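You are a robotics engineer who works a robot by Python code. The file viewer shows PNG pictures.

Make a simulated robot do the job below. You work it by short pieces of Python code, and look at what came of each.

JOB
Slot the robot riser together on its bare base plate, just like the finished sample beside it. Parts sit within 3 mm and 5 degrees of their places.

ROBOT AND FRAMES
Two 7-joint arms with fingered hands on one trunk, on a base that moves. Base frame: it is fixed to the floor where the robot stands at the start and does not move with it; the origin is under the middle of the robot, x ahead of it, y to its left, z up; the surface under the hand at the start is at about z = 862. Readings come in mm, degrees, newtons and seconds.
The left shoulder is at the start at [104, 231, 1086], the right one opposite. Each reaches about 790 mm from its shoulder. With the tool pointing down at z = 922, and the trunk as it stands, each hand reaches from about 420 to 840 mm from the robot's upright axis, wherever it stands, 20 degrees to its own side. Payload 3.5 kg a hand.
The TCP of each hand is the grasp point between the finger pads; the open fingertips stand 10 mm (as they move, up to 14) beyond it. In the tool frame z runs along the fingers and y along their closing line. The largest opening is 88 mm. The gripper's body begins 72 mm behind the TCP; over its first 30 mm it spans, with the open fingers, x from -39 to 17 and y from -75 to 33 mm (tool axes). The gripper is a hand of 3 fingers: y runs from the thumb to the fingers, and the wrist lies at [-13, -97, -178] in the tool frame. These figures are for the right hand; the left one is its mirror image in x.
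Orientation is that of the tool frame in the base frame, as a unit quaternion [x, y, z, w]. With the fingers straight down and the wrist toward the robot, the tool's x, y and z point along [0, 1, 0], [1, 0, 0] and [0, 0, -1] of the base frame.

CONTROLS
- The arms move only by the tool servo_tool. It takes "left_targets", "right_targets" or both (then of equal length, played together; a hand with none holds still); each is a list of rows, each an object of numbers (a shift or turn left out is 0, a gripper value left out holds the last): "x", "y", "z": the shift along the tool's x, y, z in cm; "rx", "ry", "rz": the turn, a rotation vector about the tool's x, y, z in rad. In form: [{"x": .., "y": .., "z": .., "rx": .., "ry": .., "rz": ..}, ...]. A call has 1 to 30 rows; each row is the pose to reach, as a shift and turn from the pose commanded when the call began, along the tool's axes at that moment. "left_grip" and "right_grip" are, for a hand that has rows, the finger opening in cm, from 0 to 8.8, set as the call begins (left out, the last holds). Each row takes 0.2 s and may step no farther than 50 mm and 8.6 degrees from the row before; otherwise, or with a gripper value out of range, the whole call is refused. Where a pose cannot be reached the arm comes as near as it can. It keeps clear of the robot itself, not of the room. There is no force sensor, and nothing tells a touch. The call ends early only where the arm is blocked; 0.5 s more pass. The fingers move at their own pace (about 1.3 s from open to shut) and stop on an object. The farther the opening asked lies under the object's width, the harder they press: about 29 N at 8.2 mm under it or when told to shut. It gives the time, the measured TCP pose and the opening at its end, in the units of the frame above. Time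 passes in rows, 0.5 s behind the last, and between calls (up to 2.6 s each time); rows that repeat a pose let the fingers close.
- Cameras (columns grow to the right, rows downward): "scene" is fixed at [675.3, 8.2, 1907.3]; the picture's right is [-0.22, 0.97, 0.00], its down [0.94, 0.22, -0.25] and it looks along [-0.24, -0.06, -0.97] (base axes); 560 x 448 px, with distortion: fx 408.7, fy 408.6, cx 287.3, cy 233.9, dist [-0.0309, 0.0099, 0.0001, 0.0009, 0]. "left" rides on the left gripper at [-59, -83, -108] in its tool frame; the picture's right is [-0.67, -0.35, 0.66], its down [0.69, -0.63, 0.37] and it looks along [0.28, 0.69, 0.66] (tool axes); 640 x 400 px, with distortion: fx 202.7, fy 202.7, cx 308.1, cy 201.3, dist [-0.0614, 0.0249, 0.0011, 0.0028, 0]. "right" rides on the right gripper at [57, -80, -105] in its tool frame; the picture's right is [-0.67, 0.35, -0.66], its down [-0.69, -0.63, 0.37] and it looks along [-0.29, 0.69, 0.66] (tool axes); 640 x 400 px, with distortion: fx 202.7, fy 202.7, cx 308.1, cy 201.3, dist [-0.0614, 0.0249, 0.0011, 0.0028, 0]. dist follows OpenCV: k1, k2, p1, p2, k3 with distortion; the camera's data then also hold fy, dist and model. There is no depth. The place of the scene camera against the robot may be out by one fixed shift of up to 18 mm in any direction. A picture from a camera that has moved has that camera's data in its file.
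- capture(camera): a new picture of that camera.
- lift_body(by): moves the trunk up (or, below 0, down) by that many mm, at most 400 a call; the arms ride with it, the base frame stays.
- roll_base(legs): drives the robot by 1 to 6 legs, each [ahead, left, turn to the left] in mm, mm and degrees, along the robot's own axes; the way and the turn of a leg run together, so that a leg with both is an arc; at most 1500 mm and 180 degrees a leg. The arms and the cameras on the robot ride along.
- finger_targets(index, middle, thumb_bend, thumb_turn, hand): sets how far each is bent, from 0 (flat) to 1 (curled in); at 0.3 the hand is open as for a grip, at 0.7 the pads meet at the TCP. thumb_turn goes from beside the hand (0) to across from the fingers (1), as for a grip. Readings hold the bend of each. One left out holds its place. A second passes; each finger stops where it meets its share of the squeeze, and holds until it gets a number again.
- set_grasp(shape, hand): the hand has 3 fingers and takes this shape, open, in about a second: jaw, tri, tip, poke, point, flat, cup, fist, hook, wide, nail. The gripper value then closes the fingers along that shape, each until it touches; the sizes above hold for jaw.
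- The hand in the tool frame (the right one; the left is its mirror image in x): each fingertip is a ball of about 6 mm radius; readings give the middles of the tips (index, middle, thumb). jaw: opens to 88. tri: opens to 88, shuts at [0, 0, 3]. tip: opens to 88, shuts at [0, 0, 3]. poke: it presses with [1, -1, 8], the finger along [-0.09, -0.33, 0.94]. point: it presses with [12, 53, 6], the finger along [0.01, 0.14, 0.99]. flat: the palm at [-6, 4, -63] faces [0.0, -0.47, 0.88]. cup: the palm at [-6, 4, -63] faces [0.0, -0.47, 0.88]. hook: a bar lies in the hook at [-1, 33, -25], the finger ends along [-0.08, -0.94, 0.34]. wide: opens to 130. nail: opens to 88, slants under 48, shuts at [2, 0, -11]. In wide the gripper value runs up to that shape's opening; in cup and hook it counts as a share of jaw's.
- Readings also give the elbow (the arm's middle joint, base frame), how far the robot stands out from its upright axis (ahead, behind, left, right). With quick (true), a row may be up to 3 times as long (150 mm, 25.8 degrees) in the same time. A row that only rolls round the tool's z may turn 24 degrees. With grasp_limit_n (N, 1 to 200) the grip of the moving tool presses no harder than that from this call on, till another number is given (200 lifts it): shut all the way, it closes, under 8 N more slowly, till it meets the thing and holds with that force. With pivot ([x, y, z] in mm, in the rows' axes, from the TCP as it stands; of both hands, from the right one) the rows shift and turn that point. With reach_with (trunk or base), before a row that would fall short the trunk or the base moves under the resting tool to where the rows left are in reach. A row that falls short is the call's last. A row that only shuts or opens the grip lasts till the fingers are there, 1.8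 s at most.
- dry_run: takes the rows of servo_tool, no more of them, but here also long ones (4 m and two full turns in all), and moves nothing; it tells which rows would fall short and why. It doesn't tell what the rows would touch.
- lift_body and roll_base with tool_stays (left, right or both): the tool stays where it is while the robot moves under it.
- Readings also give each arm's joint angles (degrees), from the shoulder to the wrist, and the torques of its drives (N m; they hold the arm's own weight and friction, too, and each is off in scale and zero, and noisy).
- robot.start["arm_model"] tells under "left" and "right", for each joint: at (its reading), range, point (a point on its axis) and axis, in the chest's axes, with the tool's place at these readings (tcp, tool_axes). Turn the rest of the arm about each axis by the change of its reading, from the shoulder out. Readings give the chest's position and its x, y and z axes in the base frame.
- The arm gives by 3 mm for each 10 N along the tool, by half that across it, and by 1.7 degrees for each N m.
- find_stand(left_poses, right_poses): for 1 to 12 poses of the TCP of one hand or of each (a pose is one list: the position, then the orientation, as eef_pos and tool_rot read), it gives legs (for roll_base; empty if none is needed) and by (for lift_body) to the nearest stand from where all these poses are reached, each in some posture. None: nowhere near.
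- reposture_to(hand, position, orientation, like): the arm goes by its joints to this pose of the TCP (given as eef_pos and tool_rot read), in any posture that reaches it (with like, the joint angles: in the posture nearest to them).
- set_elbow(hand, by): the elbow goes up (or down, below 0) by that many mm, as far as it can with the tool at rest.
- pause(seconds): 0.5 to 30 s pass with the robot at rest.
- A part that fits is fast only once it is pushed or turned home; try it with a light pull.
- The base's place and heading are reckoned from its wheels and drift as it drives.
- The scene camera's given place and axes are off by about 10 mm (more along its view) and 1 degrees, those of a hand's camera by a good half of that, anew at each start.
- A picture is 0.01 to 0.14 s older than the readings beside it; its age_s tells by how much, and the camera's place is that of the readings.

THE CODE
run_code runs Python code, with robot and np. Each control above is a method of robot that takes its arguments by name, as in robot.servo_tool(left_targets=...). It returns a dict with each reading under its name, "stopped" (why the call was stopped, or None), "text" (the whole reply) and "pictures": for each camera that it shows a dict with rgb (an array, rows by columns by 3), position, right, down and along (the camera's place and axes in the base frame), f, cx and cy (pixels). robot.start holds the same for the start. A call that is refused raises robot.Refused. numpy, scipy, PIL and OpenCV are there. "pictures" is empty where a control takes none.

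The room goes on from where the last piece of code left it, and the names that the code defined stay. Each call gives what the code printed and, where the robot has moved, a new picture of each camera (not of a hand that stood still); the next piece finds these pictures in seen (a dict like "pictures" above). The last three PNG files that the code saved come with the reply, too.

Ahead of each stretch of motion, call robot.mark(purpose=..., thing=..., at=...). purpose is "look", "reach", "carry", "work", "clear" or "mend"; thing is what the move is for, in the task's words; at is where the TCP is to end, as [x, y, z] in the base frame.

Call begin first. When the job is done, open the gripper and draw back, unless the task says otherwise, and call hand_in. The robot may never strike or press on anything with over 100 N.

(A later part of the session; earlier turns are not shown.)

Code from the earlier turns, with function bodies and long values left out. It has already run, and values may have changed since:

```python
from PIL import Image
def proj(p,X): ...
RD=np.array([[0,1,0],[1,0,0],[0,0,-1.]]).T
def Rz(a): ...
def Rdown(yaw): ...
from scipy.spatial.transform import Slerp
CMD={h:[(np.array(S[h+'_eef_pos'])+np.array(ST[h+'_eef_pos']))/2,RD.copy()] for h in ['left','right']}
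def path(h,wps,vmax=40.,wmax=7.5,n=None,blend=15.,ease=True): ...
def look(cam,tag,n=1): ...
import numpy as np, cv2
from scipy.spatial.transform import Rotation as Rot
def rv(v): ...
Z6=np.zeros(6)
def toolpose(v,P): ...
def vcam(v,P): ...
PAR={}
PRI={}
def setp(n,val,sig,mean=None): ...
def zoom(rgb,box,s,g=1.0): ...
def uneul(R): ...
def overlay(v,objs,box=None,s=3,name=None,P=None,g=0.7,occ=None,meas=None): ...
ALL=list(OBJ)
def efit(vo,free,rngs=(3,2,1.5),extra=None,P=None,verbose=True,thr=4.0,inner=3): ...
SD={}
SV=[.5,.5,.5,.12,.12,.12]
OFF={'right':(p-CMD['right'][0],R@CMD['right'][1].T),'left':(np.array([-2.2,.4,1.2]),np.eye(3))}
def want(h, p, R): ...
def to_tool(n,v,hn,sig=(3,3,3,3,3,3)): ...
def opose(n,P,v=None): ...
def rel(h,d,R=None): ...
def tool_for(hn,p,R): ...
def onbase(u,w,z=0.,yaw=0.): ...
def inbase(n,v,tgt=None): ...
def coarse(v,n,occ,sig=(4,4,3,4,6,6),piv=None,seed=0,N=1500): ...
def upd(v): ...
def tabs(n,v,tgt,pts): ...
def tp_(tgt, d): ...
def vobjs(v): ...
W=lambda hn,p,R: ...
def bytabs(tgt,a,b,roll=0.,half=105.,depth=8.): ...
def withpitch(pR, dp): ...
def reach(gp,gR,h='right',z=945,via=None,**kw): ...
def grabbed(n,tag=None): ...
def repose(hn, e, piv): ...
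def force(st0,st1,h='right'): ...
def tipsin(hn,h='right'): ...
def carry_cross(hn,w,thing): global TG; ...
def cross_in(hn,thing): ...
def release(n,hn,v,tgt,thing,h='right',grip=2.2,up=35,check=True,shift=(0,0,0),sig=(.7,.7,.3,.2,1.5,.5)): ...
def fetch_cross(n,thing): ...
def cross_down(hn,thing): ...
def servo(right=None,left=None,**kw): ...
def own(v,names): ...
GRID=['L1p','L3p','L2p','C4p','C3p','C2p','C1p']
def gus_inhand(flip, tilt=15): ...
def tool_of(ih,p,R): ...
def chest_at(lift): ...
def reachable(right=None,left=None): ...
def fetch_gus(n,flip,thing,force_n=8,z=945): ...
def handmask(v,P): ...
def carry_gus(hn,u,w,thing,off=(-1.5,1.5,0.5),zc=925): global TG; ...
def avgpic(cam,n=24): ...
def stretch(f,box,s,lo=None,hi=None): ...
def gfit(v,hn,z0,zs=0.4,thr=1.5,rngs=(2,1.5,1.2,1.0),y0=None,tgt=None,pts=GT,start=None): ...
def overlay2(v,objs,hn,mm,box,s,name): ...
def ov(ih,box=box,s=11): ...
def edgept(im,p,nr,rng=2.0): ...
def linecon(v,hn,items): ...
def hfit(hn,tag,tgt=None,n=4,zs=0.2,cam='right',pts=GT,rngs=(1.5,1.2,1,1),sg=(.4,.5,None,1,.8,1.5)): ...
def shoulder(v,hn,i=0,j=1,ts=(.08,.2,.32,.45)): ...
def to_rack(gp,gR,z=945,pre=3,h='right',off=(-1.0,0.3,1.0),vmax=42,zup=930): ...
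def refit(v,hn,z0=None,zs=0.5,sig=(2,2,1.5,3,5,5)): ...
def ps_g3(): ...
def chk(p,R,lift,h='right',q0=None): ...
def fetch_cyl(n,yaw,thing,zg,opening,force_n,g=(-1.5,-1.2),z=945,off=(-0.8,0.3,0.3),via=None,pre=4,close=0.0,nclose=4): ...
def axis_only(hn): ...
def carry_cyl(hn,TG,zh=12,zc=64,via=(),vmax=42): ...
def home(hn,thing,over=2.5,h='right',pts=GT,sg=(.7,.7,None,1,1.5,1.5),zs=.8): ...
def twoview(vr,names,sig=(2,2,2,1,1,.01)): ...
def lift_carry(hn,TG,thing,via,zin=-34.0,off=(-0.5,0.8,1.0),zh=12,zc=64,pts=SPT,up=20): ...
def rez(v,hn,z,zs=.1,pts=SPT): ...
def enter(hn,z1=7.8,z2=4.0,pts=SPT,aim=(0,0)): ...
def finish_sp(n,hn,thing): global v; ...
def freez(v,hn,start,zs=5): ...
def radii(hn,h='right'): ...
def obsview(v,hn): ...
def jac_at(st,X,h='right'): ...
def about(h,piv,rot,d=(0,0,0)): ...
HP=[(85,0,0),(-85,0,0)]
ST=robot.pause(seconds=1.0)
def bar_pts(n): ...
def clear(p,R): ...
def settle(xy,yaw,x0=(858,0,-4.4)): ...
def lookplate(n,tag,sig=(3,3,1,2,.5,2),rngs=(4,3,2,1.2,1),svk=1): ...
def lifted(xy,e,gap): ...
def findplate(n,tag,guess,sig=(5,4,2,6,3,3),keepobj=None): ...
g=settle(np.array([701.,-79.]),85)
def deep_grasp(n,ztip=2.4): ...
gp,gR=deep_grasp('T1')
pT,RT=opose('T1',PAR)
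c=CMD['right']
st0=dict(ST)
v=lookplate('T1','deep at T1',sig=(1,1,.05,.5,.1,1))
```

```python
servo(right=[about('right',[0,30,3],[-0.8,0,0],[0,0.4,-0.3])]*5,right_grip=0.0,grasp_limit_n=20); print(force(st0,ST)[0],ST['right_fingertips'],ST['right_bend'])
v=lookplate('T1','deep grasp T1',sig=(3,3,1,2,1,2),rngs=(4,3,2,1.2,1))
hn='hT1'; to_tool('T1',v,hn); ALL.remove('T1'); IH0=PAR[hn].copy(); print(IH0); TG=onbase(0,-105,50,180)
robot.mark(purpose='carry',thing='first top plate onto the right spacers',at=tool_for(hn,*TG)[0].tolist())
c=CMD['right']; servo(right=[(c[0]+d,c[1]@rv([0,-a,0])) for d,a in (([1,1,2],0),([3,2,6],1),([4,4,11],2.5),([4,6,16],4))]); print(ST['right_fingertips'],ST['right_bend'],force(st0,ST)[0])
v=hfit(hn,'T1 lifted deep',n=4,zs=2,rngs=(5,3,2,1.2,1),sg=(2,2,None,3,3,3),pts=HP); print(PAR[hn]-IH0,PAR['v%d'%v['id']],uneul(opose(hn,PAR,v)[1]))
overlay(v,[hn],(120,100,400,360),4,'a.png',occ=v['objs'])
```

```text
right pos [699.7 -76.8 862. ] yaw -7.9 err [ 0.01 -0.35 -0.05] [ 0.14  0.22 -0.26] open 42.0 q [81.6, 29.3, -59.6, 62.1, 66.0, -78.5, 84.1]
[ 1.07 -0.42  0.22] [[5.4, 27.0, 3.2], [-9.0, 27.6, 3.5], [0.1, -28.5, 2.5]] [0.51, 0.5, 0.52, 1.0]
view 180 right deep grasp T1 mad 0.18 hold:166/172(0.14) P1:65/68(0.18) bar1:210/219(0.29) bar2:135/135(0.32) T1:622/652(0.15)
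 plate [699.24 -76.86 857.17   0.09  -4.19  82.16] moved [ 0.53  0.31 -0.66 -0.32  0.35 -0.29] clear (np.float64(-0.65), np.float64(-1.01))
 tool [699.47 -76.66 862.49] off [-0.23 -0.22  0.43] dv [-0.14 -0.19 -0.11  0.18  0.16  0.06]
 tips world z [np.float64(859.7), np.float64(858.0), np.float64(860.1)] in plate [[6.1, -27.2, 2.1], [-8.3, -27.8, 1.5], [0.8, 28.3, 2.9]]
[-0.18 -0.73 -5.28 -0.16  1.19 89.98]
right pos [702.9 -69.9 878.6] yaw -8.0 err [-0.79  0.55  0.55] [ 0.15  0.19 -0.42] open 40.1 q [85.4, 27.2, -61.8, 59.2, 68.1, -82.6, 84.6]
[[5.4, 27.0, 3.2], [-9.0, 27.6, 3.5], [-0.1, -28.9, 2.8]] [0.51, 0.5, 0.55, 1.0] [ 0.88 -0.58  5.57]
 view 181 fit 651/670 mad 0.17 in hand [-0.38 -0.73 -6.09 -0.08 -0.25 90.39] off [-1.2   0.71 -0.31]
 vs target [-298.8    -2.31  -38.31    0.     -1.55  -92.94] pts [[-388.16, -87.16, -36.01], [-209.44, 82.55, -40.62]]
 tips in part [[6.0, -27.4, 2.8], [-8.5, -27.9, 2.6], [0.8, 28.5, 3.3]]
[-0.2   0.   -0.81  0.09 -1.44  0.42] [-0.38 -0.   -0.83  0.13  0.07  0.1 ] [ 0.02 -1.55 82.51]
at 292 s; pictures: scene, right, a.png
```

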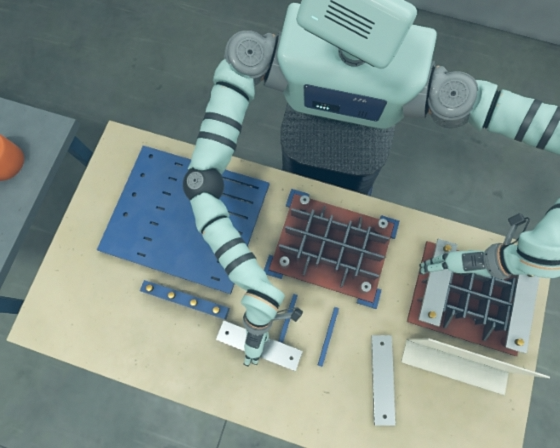

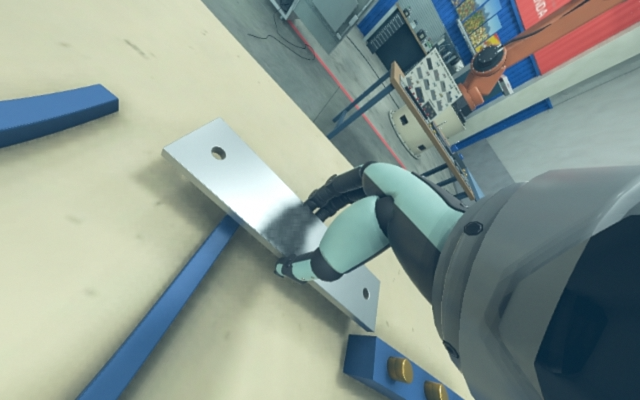

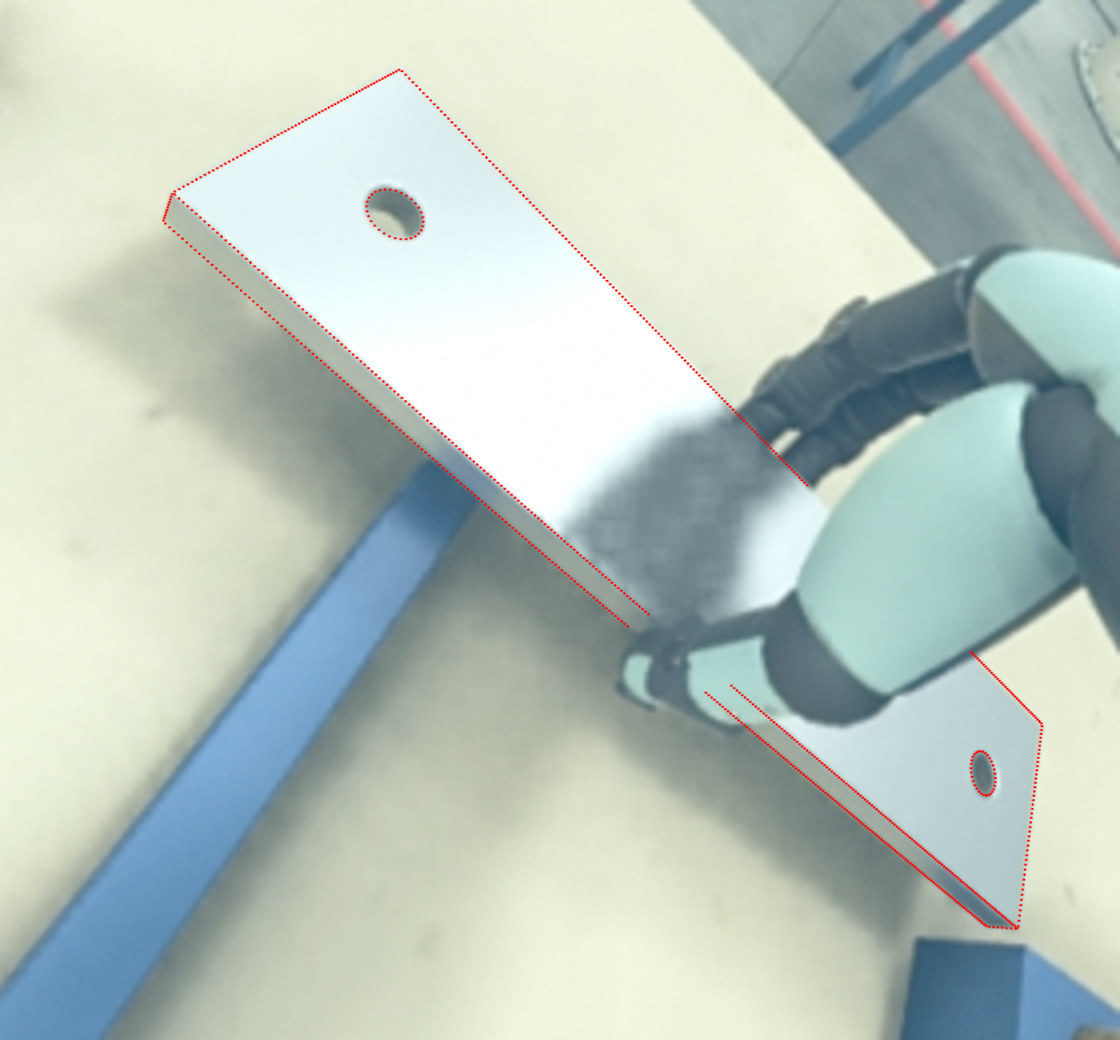

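```python
IH1=PAR[hn].copy(); OFF['right']=(np.array([-1.0,1.0,-0.3]),np.eye(3)); c=CMD['right']; up=W(hn,*tp_(TG,[0,0,16,0,0,0]))
Rm=Slerp([0,1],Rot.from_matrix([c[1],up[1]]))([.1,.33]).as_matrix()
ps=path('right',[(c[0]+[-3,5,22],Rm[0]),(np.array([650,-58,922.]),Rm[1])],vmax=17,wmax=5,blend=10); print(len(ps),up[0])
if reachable(ps):
    servo(right=ps); print(ST['right_fingertips'],ST['right_bend'])
    v=hfit(hn,'T1 mid',n=4,zs=2,rngs=(5,3,2,1.2,1),sg=(2,2,None,3,3,3),pts=HP); print(PAR[hn]-IH1,uneul(opose(hn,PAR,v)[1]))
```

```text
8 [404.28 -49.44 932.41]
right pos [648.1 -58.5 922.5] yaw 23.0 err [-1.9 -0.5  0.5] [0.05 0.   0.03] open 39.9 q [82.1, 38.5, -56.2, 79.7, 79.6, -78.2, 56.8]
[[5.4, 27.0, 3.2], [-8.5, 27.4, 3.0], [0.7, -29.6, 2.5]] [0.51, 0.5, 0.55, 0.99]
 view 182 fit 663/676 mad 0.16 in hand [-0.68  0.12 -6.41 -0.17 -1.02 88.35] off [-1.41  0.97 -0.04]
 vs target [-243.8   -11.16    5.59   -0.48   -1.93  -64.09] pts [[-291.65, -87.55, 8.46], [-195.95, 65.24, 2.72]]
 tips in part [[6.1, -27.5, 3.0], [-7.7, -28.3, 3.5], [-0.2, 28.9, 4.0]]
[-0.3   0.84 -0.32 -0.09 -0.77 -2.04] [ -0.47  -1.94 111.37]
at 294 s; pictures: scene, right
```

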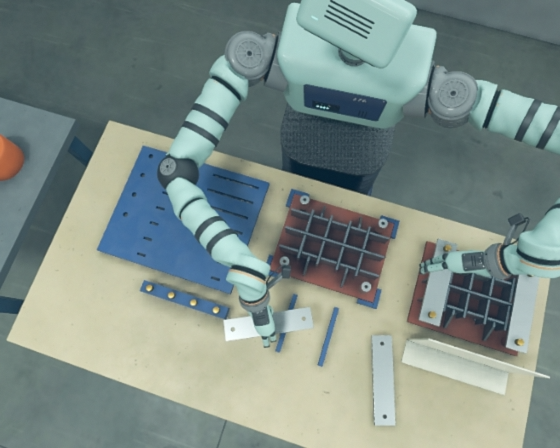

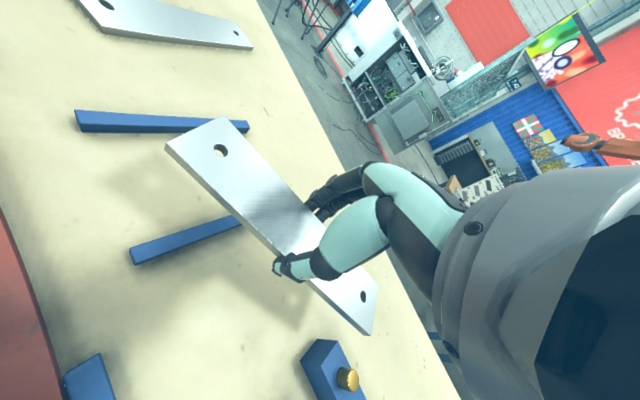

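```python
IH2=PAR[hn].copy(); OFF['right']=(np.array([-1.2,1.5,-0.3]),np.eye(3)); c=CMD['right']; up=W(hn,*tp_(TG,[0,0,16,0,0,0]))
Rm=Slerp([0,1],Rot.from_matrix([c[1],up[1]]))([.25,.95]).as_matrix()
ps=path('right',[(np.array([595,-55,934.]),Rm[0]),(up[0]+[20,-1,0],Rm[1]),W(hn,*tp_(TG,[0,0,12,0,0,0])),W(hn,*tp_(TG,[0,0,7,0,0,0]))],vmax=20,wmax=5.5,blend=12); print(len(ps),np.round([p[0][2] for p in ps]))
if reachable(ps+[W(hn,*tp_(TG,[0,0,-3,0,0,0]))]):
    servo(right=ps); print(ST['right_fingertips'],ST['right_bend'])
    v=hfit(hn,'T1 hover',n=6,zs=2,rngs=(6,4,3,2,1.2,1),sg=(2,2,None,3,3,3),pts=HP); print(PAR[hn]-IH2)
    overlay(v,[hn,'S1p','S2p'],(100,60,420,380),3,'a.png',occ=v['objs'])
```

```text
14 [924. 928. 932. 934. 934. 934. 933. 933. 933. 933. 933. 932. 929. 924.]
right pos [404.1 -48.7 923.9] yaw 87.0 err [-1.13  0.99  0.17] [ 0.24  0.42 -0.08] open 40.2 q [68.9, 54.4, -50.0, 122.7, 108.9, -77.5, 12.2]
[[5.4, 27.0, 3.2], [-9.3, 28.1, 3.4], [0.4, -29.1, 2.6]] [0.51, 0.5, 0.55, 1.0]
 view 183 fit 659/672 mad 0.13 in hand [-0.59 -0.46 -7.07 -0.49  0.42 90.21] off [-0.89  1.24  0.47]
 vs target [-0.89  0.1   7.12 -0.53  1.2   1.75] pts [[-0.94, 2.69, 5.34], [-0.83, -2.48, 8.89]]
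 tips in part [[5.7, -27.6, 3.7], [-9.0, -28.7, 3.4], [0.9, 28.5, 4.7]]
[ 0.09 -0.58 -0.66 -0.32  1.44  1.86]
at 298 s; pictures: scene, right, a.png
```

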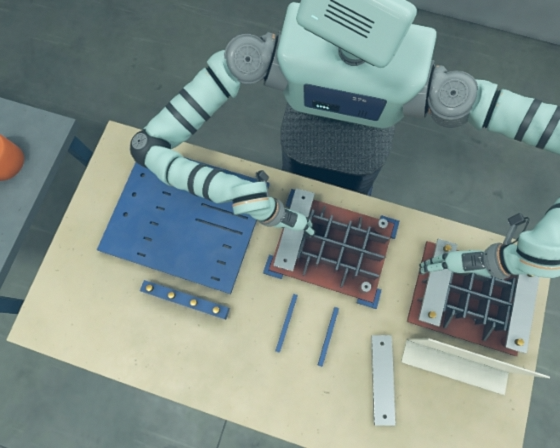

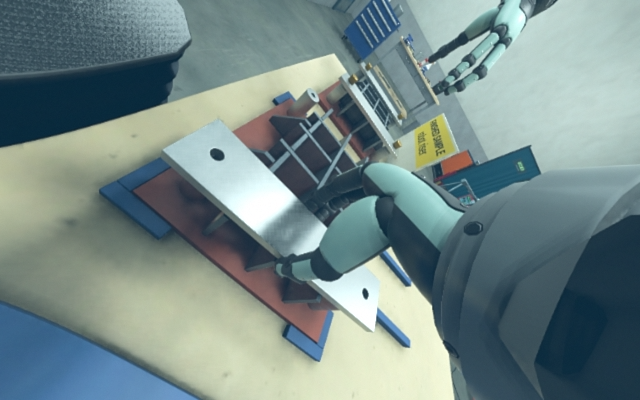

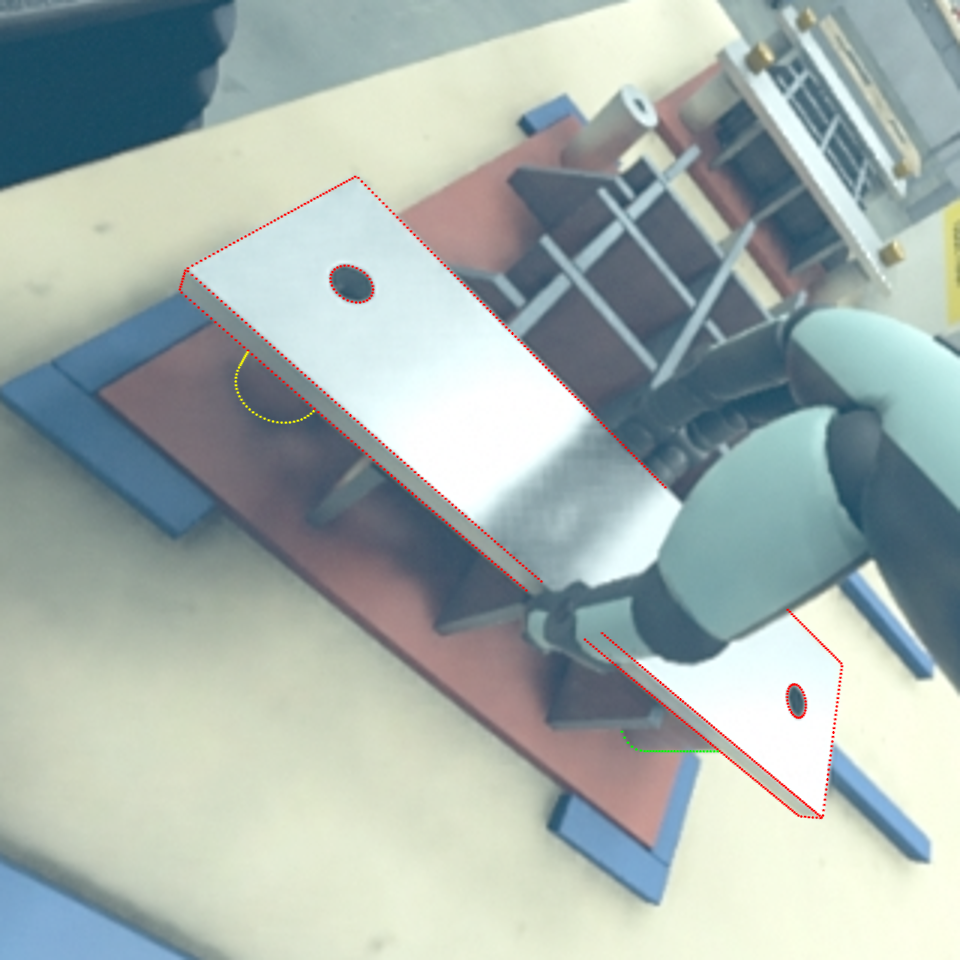

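```python
def both(v,hn,pts=HP,sg=(2,2,2,2,2,2)):
    vl=obsview(v,hn); PRI[hn]=(PAR[hn].copy(),np.array(sg,float))
    M=efit([(v,[hn],v['objs']),(vl,[hn],vl['objs'])],[hn],rngs=(1.5,1.2,1),thr=3,verbose=2); print(' both',PAR[hn],SD[hn]); print(' vs target',inbase(hn,v,TG),'pts',tabs(hn,v,TG,pts).round(2).tolist()); return vl
vl=both(v,hn)
q=proj(vcam(vl,PAR),TG[0])[0].round().astype(int); overlay(vl,[hn],(q[0]-70,q[1]-50,q[0]+70,q[1]+50),7,'a.png',occ=vl['objs'])
robot.mark(purpose='carry',thing='first top plate onto the right spacers',at=tool_for(hn,*TG)[0].tolist())
servo(right=[W(hn,*tp_(TG,[0,0,5.0,-1.8,0,0])),W(hn,*tp_(TG,[0,0,3.2,-2.8,0,0]))])
v=hfit(hn,'T1 low',n=6,zs=2,rngs=(4,3,2,1.2,1),sg=(2,2,None,3,3,3),pts=HP); vl=both(v,hn)
```

```text
view 183 right T1 hover mad 0.13 hT1:657/670(0.13)
view 184 left observer mad 0.26 hT1:299/305(0.26)
 both [-0.93 -0.75 -6.69  0.05  0.01 90.47] [0.05 0.04 0.05 0.1  0.04 0.03]
 vs target [-1.17  0.44  7.5   0.01  0.79  2.02] pts [[-1.24, 3.43, 6.33], [-1.11, -2.55, 8.67]]
right pos [404.  -48.9 919.5] yaw 84.8 err [-0.19  0.57  0.02] [ 0.27 -0.04 -0.25] open 40.2 q [65.7, 55.0, -48.6, 123.8, 106.2, -74.3, 12.3]
 view 185 fit 658/670 mad 0.12 in hand [-0.64 -0.39 -7.11 -0.54  0.44 90.07] off [-1.11  1.21 -0.18]
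 vs target [ 0.54 -0.27  2.14 -3.37  0.65 -0.61] pts [[0.53, -1.22, 1.18], [0.55, 0.69, 3.11]]
 tips in part [[5.7, -27.7, 3.7], [-9.0, -28.8, 3.4], [0.8, 28.4, 4.8]]
view 185 right T1 low mad 0.14 hT1:660/671(0.14)
view 186 left observer mad 0.25 hT1:285/303(0.25)
 both [-0.89 -0.6  -6.85 -0.13  0.13 90.27] [0.05 0.05 0.05 0.1  0.05 0.03]
 vs target [ 0.33 -0.01  2.39 -2.97  0.35 -0.4 ] pts [[0.33, -0.63, 1.87], [0.34, 0.62, 2.91]]
at 299 s; pictures: scene, right, a.png
```

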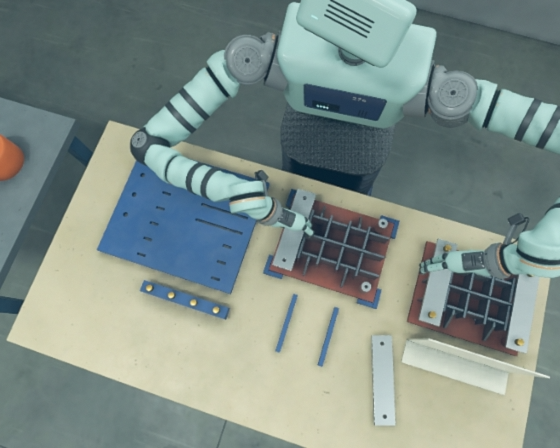

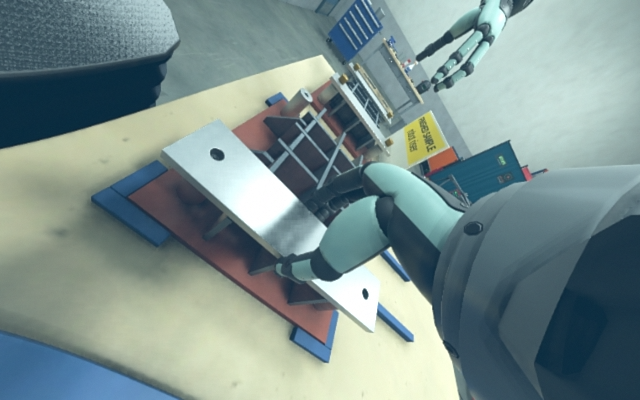

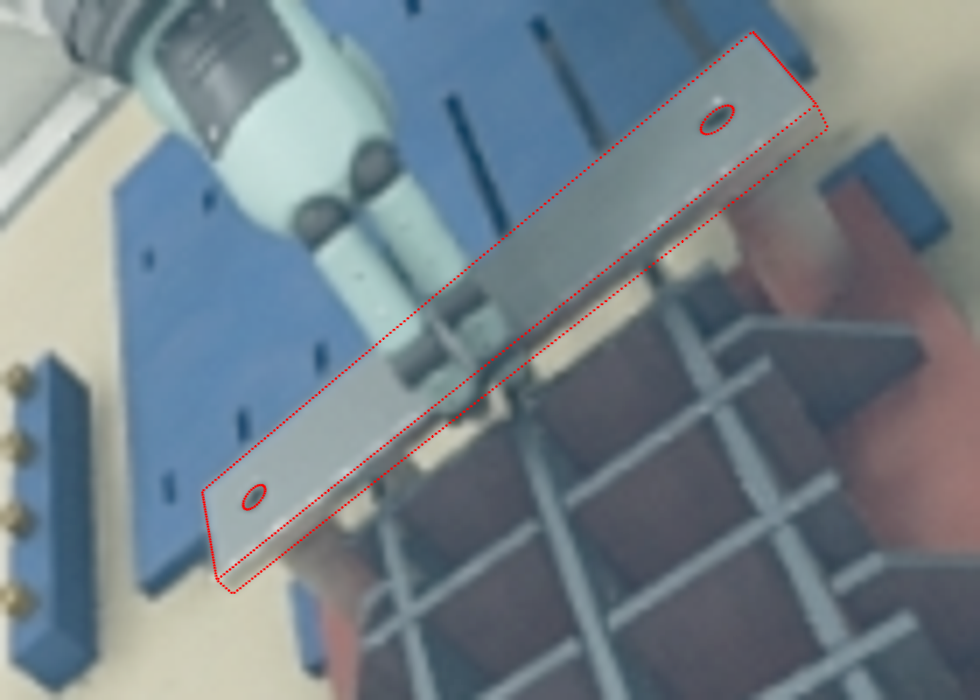

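```python
st0=dict(ST)
servo(right=[W(hn,*tp_(TG,[0,0,2.0,-2.4,0,0.1])),W(hn,*tp_(TG,[0,0,-0.3,-1.8,0,0.1]))]); print(force(st0,ST)[0])
v=hfit(hn,'T1 landed',n=6,zs=2,rngs=(4,3,2,1.2,1),sg=(2,2,None,3,3,3),pts=HP); vl=both(v,hn)
def holes(v,n,name='a.png',s=16,r=14):
    ims=[]
    for sx in (85,-85):
        p,R=opose(n,PAR,v); q=proj(vcam(v,PAR),p+R@[sx,0,8])[0].round().astype(int); box=(q[0]-r,q[1]-r,q[0]+r,q[1]+r)
        if min(box)<0 or box[2]>640 or box[3]>400: continue
        ims.append(zoom(v['fim'].clip(0,255).astype(np.uint8),box,s,.6))
    Image.fromarray(np.hstack(ims)).save(name)
holes(v,hn)
```

```text
right pos [403.9 -48.4 918.2] yaw 85.3 err [-0.67  0.97  1.42] [ 0.39  0.01 -0.31] open 40.2 q [66.7, 54.6, -49.3, 123.1, 107.0, -75.2, 12.3]
[ 0.35  1.18 -4.56]
 view 187 fit 665/673 mad 0.11 in hand [-0.8   0.45 -7.11 -0.73  0.38 88.12] off [-1.01  1.75  2.14]
 vs target [ 0.98 -0.67  1.77 -2.64  0.34 -2.05] pts [[0.92, -3.73, 1.27], [1.03, 2.38, 2.28]]
 tips in part [[5.8, -27.7, 3.6], [-8.6, -28.6, 3.6], [0.7, 28.9, 4.3]]
view 187 right T1 landed mad 0.14 hT1:663/673(0.14)
view 188 left observer mad 0.27 hT1:291/303(0.27)
 both [-1.11  0.21 -6.81 -0.27  0.05 88.33] [0.05 0.05 0.05 0.1  0.04 0.03]
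 vs target [ 0.74 -0.35  2.06 -2.18  0.01 -1.83] pts [[0.7, -3.07, 2.04], [0.78, 2.37, 2.08]]
at 299 s; pictures: scene, a.png
```

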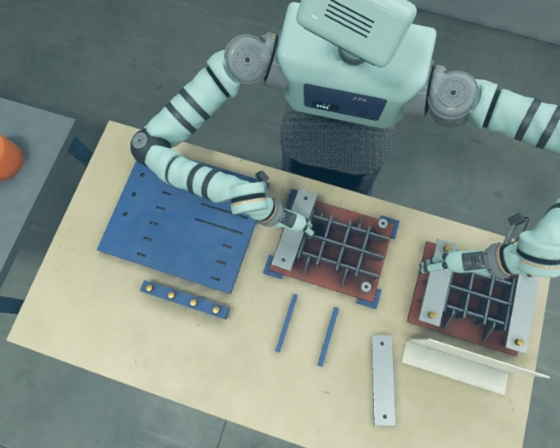

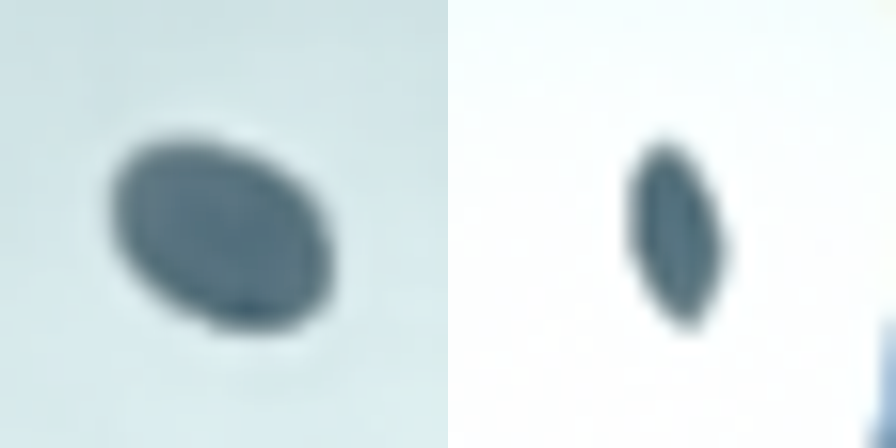

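```python
OFF['right']=(np.array([-1.05,1.5,0.3]),OFF['right'][1]); PAR[hn]=0.5*(PAR[hn]+v['held'][1])
servo(right=[W(hn,*tp_(TG,[0,0,2.4,-3.6,0,0.0])),W(hn,*tp_(TG,[0,0,0.7,-4.2,0,0.0]))]); print(force(st0,ST)[0])
v=hfit(hn,'T1 landed 2',n=6,zs=2,rngs=(5,4,3,2,1.2,1),sg=(2,2,None,3,3,3),pts=HP); vl=both(v,hn); holes(v,hn)
```

```text
right pos [404.7 -49.2 918.4] yaw 87.6 err [-0.71  0.71  0.97] [0.08 0.01 0.04] open 40.2 q [65.4, 54.6, -48.2, 122.3, 109.1, -74.6, 7.8]
[-0.06  0.28 -0.38]
 view 189 fit 652/671 mad 0.11 in hand [-0.82  0.08 -7.09 -0.65  0.55 88.76] off [-1.18  1.33  1.26]
 vs target [-0.12  0.07  1.54 -3.98  0.3   0.82] pts [[-0.13, 1.25, 1.1], [-0.11, -1.11, 1.98]]
 tips in part [[5.9, -27.7, 3.6], [-8.6, -28.6, 3.6], [0.6, 28.5, 3.9]]
view 189 right T1 landed 2 mad 0.13 hT1:654/673(0.13)
view 190 left observer mad 0.27 hT1:286/303(0.27)
 both [-1.08 -0.14 -6.83 -0.26  0.24 88.96] [0.05 0.05 0.05 0.1  0.05 0.03]
 vs target [-0.35  0.34  1.78 -3.59  0.    1.01] pts [[-0.36, 1.84, 1.78], [-0.34, -1.16, 1.78]]
at 300 s; pictures: scene, a.png
```

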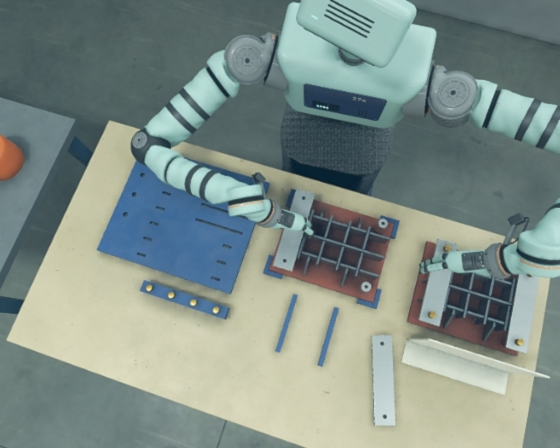

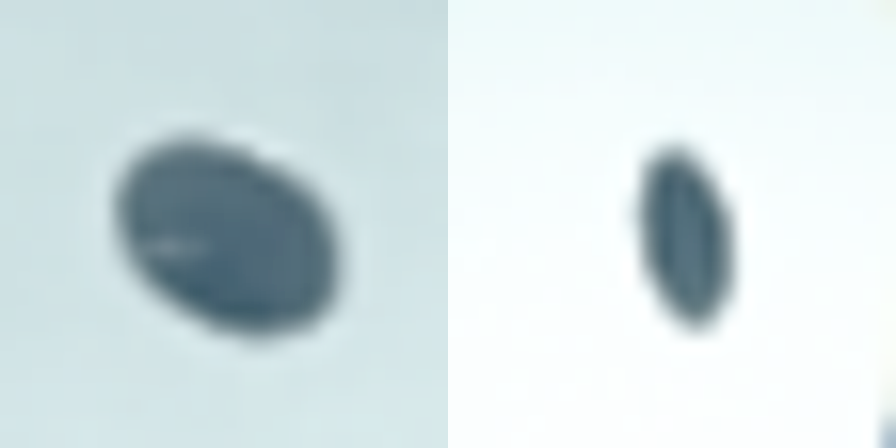

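```python
c=CMD['right']; Rc=Rz(-0.85); pc=opose(hn,PAR,v)[0]; d=TG[1]@np.array([0.25,-0.2,0])
servo(right=[(pc+Rc@(c[0]-pc)+d+[0,0,-1.0],Rc@c[1])]); print(force(st0,ST)[0])
v=hfit(hn,'T1 landed 3',n=6,zs=2,rngs=(5,4,3,2,1.2,1),sg=(2,2,None,3,3,3),pts=HP); vl=both(v,hn); holes(v,hn)
```

```text
right pos [405.  -48.8 918. ] yaw 86.6 err [-0.16  0.9   1.57] [ 0.07 -0.07 -0.14] open 40.2 q [65.4, 54.7, -48.3, 122.5, 108.2, -74.3, 8.9]
[-0.09  0.25 -3.35]
 view 191 fit 659/672 mad 0.11 in hand [-0.74 -0.64 -6.94 -0.34  0.53 90.33] off [-0.75  1.42  1.9 ]
 vs target [-1.   -0.32  1.33 -3.67  0.39  1.47] pts [[-1.03, 1.83, 0.75], [-0.97, -2.46, 1.9]]
 tips in part [[5.8, -27.8, 3.6], [-9.3, -28.7, 3.4], [0.6, 27.8, 5.0]]
view 191 right T1 landed 3 mad 0.14 hT1:658/670(0.14)
view 192 left observer mad 0.31 hT1:288/303(0.31)
 both [-0.97 -0.84 -6.71  0.05  0.27 90.5 ] [0.05 0.05 0.05 0.1  0.04 0.03]
 vs target [-1.21 -0.07  1.54 -3.28  0.13  1.64] pts [[-1.24, 2.34, 1.35], [-1.17, -2.49, 1.74]]
at 300 s; pictures: scene, a.png
```

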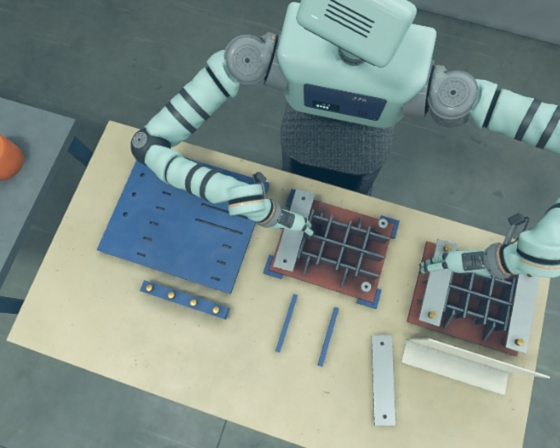

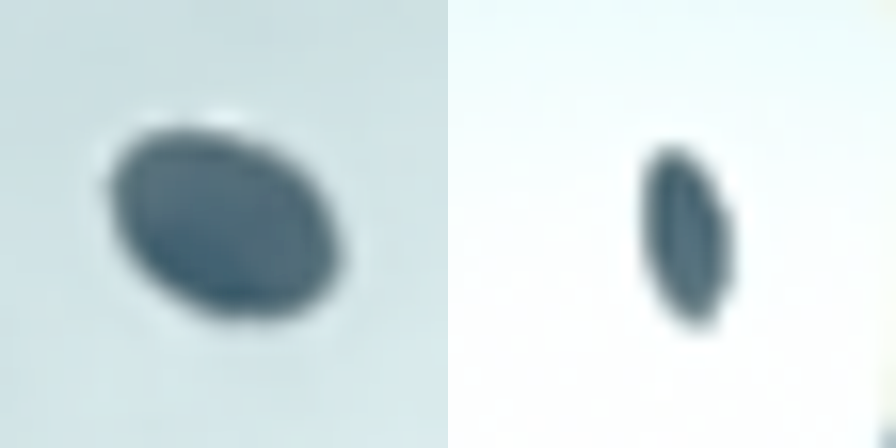

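```python
def nudge(v,hn,dz=0.,gain=1.,droll=0.,**kw):
    e=inbase(hn,v,TG); c=CMD['right']; pc=opose(hn,PAR,v)[0]; Rc=Rz(-gain*e[5])@TG[1]@rv([droll,0,0])@TG[1].T; d=TG[1]@np.array([-gain*e[0],-gain*e[1],dz])
    q=(pc+Rc@(c[0]-pc)+d,Rc@c[1]); servo(right=[q]*kw.pop('rep',1),**kw); print(force(st0,ST)[0],ST['right_fingertips'])
    v=hfit(hn,hn+' nudged',n=6,zs=2,rngs=(5,4,3,2,1.2,1),sg=(2,2,None,3,3,3),pts=HP); both(v,hn); holes(v,hn); return v
v=nudge(v,hn,dz=0.0,gain=0.95,grasp_limit_n=6,rep=2)
```

```text
right pos [403.7 -48.4 918.6] yaw 85.1 err [-0.3   1.28  2.17] [ 0.18 -0.04 -0.08] open 43.3 q [65.2, 55.0, -48.4, 123.3, 106.8, -73.7, 11.0]
[ 0.02  1.   -5.65] [[5.4, 27.0, 3.2], [-9.7, 28.0, 3.3], [-0.6, -30.6, 2.2]]
 view 193 fit 655/670 mad 0.11 in hand [-1.17 -0.8  -7.1   0.16  0.55 90.19] off [-0.42  1.57  1.94]
 vs target [-0.29  0.    1.18 -3.29  0.32 -0.27] pts [[-0.29, -0.43, 0.7], [-0.29, 0.43, 1.65]]
 tips in part [[6.1, -28.2, 4.0], [-9.0, -29.1, 3.8], [0.2, 29.4, 4.8]]
view 193 right hT1 nudged mad 0.14 hT1:654/672(0.14)
view 194 left observer mad 0.27 hT1:287/303(0.27)
 both [-1.35 -0.94 -6.92  0.49  0.34 90.33] [0.05 0.04 0.05 0.1  0.04 0.03]
 vs target [-0.43  0.2   1.35 -2.95  0.11 -0.13] pts [[-0.43, -0.0, 1.18], [-0.43, 0.41, 1.52]]
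at 301 s; pictures: scene, right, a.png
```

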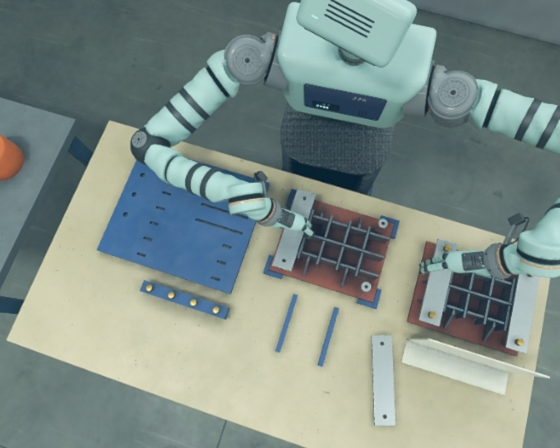

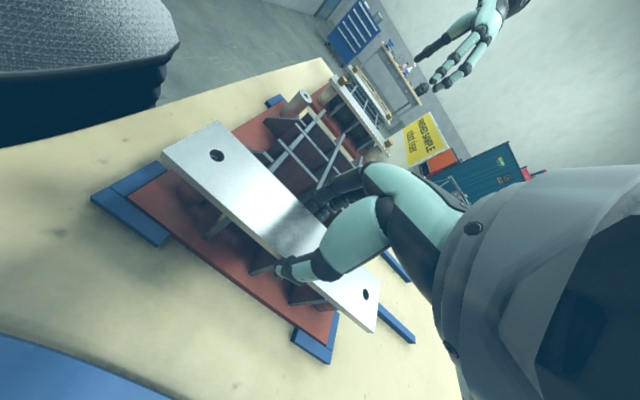

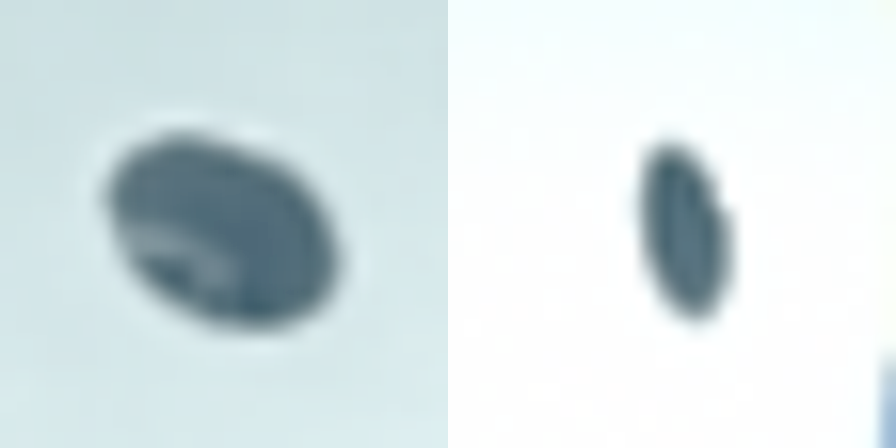

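```python
v=release('T1',hn,v,TG,'first top plate on the right spacers',grip=5.8,up=30,check=False,sig=(2,2,.2,.1,.1,1.5))
def plate_check(n,tgt):
    v=look('right','check '+n); v['fim']=avgpic('right',8)[1]; setp('v%d'%v['id'],Z6,SV); v['objs']=list(ALL)
    vl=look('left','observer'); vl['fim']=avgpic('left',8)[1]; setp('v%d'%vl['id'],Z6,SV); vl['objs']=list(ALL)
    st=[o for o in ALL if o!=n]; efit([(v,st,ALL),(vl,st,ALL)],['v%d'%v['id'],'v%d'%vl['id']],verbose=0); upd(v)
    PAR[n][2:5]=[910,0,0]; setp(n,PAR[n],[2,2,.15,.05,.05,1.5])
    efit([(v,[n],ALL)],[n],rngs=(4,3,2,1.2,1),verbose=2); print(' right only',inbase(n,v,tgt),tabs(n,v,tgt,HP).round(2).tolist())
    efit([(v,[n],ALL),(vl,[n],ALL)],[n],rngs=(2,1.2,1),verbose=2); print(' both',inbase(n,v,tgt),tabs(n,v,tgt,HP).round(2).tolist()); holes(v,n); return v
v=plate_check('T1p',TG)
```

```text
302.5 [[5.1, 35.3, 2.8], [-8.7, 34.9, 3.2], [0.7, -35.6, 3.4]]
view 195 right check T1p mad 0.12 T1p:574/612(0.12)
 right only [-0.26  0.39  0.01  0.02  0.07 -0.04] [[-0.26, 0.33, -0.1], [-0.26, 0.46, 0.12]]
view 195 right check T1p mad 0.11 T1p:573/612(0.11)
view 196 left observer mad 0.29 T1p:292/303(0.29)
 both [-0.27  0.38 -0.02  0.06  0.05 -0.03] [[-0.27, 0.34, -0.1], [-0.27, 0.43, 0.06]]
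at 302 s; pictures: scene, right, a.png
```

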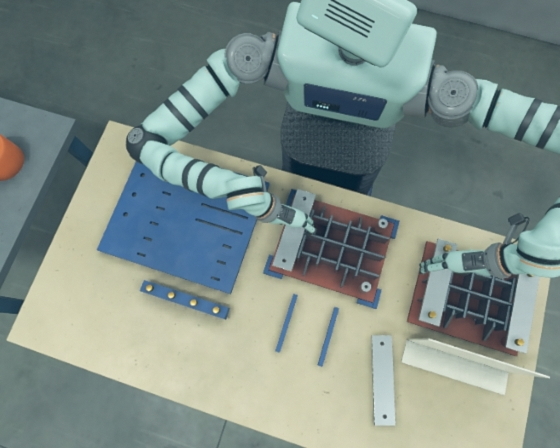

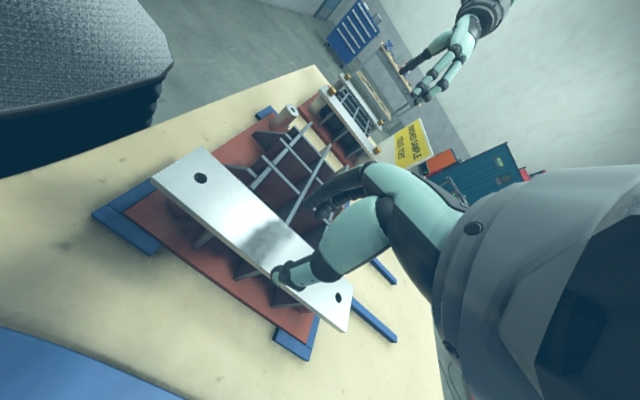

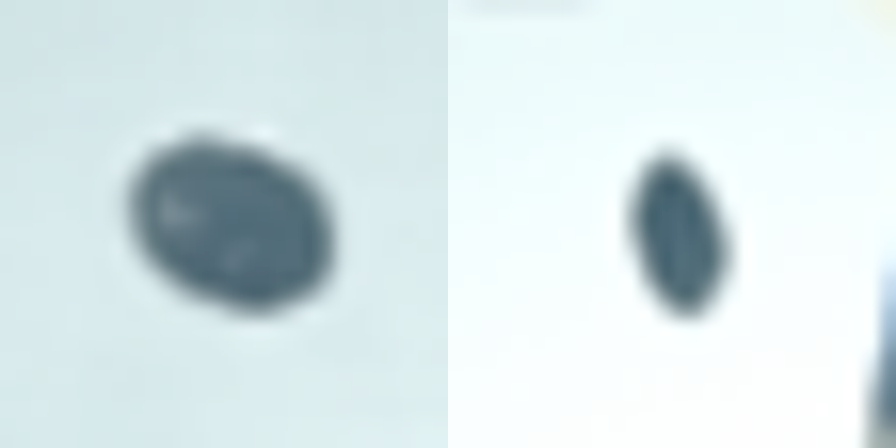

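```python
GRID.append('T1p'); setp('T1p',PAR['T1p'],[.2,.2,.1,.05,.05,.1]); print([(n,PAR[n].round(1)) for n in('P1','P2','P3','P4')])
v=fetch_cyl('P4',35,'pin for far right hole',10.8,3.0,9,z=945,off=(-1.0,0.5,0.0),nclose=5,g=(-1.5,-1.5))
overlay(v,['hP4','P3'],(220,170,380,300),6,'a.png',occ=ALL+['hP4'])
```

```text
[('P1', array([ 643.4, -193.1,  880. ,   -0. ,   -0. ,   -0. ])), ('P2', array([ 638.7, -252.9,  880. ,   -0. ,   -0. ,   -0. ])), ('P3', array([ 633.6, -312.6,  880.3,   -0. ,   -0. ,   -0. ])), ('P4', array([ 629.1, -372.4,  880. ,   -0. ,   -0. ,    0. ]))]
12
right pos [ 629.4 -371.1  894.8] yaw 34.7 err [-1.07 -0.25  0.04] [ 0.46 -0.11 -0.28] open 30.7 q [60.1, 67.4, -39.4, 70.9, 112.7, -70.1, -6.7]
view 197 right pregrasp P4 mad 0.11 
 tool [ 629.58 -370.48  893.75] yaw 34.71 dv [-0.09  0.65 -1.1  -0.01  0.   -0.05] | tool-cmd [-0.9   0.37 -1.02] [ 0.37 -0.06 -0.29]
 pregrasp error [ 0.1  -0.13  2.98]
306.9 10.2 [[4.6, 8.0, 3.0], [-8.5, 9.1, 2.9], [-0.7, -14.8, 3.6]] [0.68, 0.68, 0.63, 1.0]
view 198 right grasped P4 mad 0.11 
 tool [ 629.88 -369.73  890.93] yaw 35.23 dv [ 0.6   1.03 -0.08 -0.01 -0.09  0.05] | tool-cmd [-0.49  0.99 -0.85] [ 0.27 -0.17 -0.06]
 moved [-0.21 -0.32 -0.07  1.49 -1.88  0.  ]
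 in hand [ -2.56  -1.88 -11.04   1.59  -1.77 -35.23]
 tips in part [[5.1, 11.6, 7.6], [13.6, 1.5, 7.7], [-10.4, -5.9, 7.9]]
at 307 s; pictures: scene, right, a.png
```

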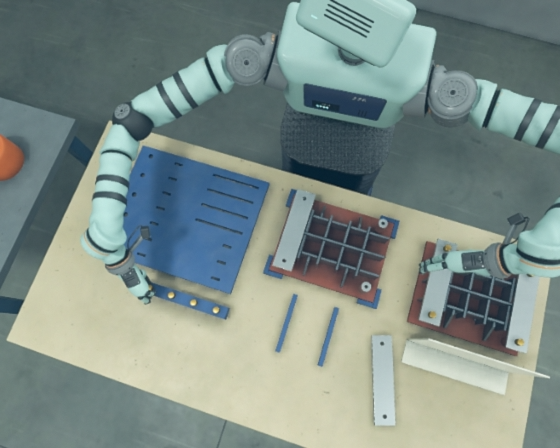

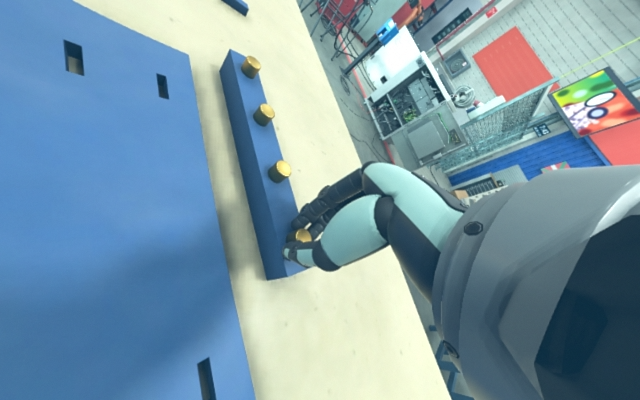

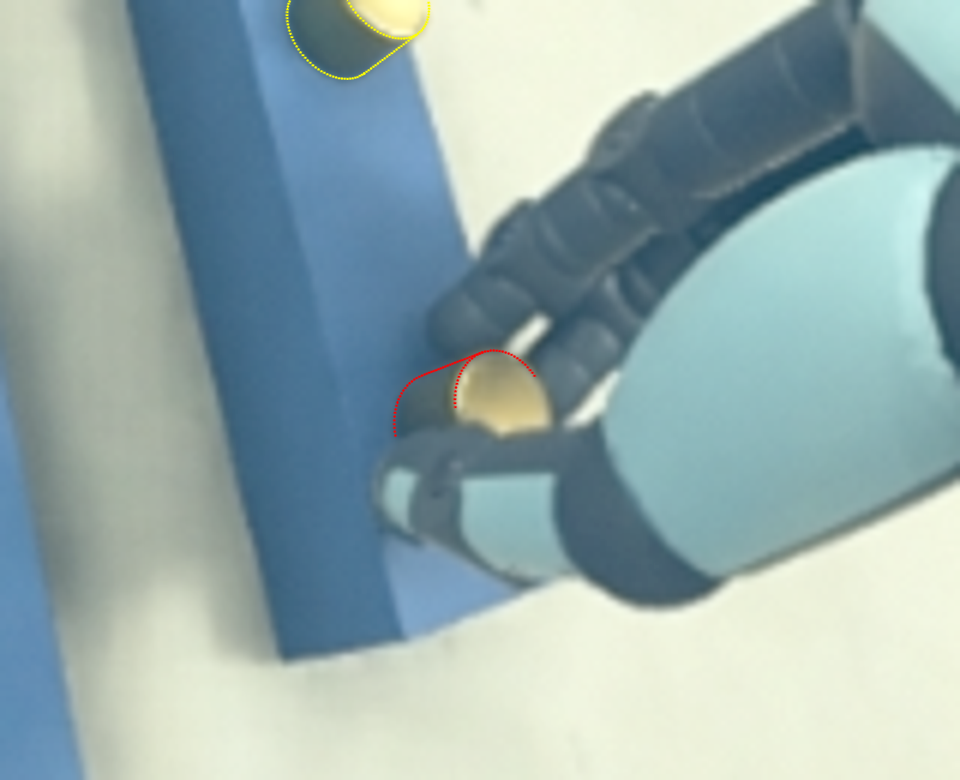

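```python
hn='hP4'; axis_only(hn); PAR[hn][2:5]=[-11,0,0]; TG=onbase(85,-105,58,50)
robot.mark(purpose='carry',thing='pin to far right hole',at=tool_for(hn,*TG)[0].tolist())
c=CMD['right']; ps=[rel('right',[0,0,z]) for z in(1,5,13,25,37)]+[(c[0]+[-8,14,50],Rdown(36)),(c[0]+[-20,40,58],Rdown(37))]
if reachable(ps):
    servo(right=ps); print(ST['right_fingertips'],ST['right_bend'])
    v=look('right','P4 lifted'); v['fim']=avgpic('right',8)[1]; v['objs']=ALL+[hn]; setp('v%d'%v['id'],Z6,SV); efit([(v,ALL,v['objs'])],['v%d'%v['id']],verbose=1); upd(v)
    box=(255,210,325,275); Image.fromarray(np.hstack([zoom(v['fim'].astype(np.uint8),box,11,.7),overlay(v,[hn],box,11,occ=v['objs'])])).save('a.png')
```

```text
right pos [ 608.1 -332.2  949.6] yaw 36.5 err [-2.27 -1.48 -0.18] [-0.1  -0.21 -0.49] open 9.1 q [63.9, 72.0, -39.9, 82.6, 113.3, -74.4, 5.0]
[[4.6, 8.0, 3.0], [-9.1, 8.2, 3.4], [0.6, -12.6, 2.5]] [0.69, 0.68, 0.64, 1.0]
view 199 right P4 lifted mad 0.10
at 309 s; pictures: scene, right, a.png
```

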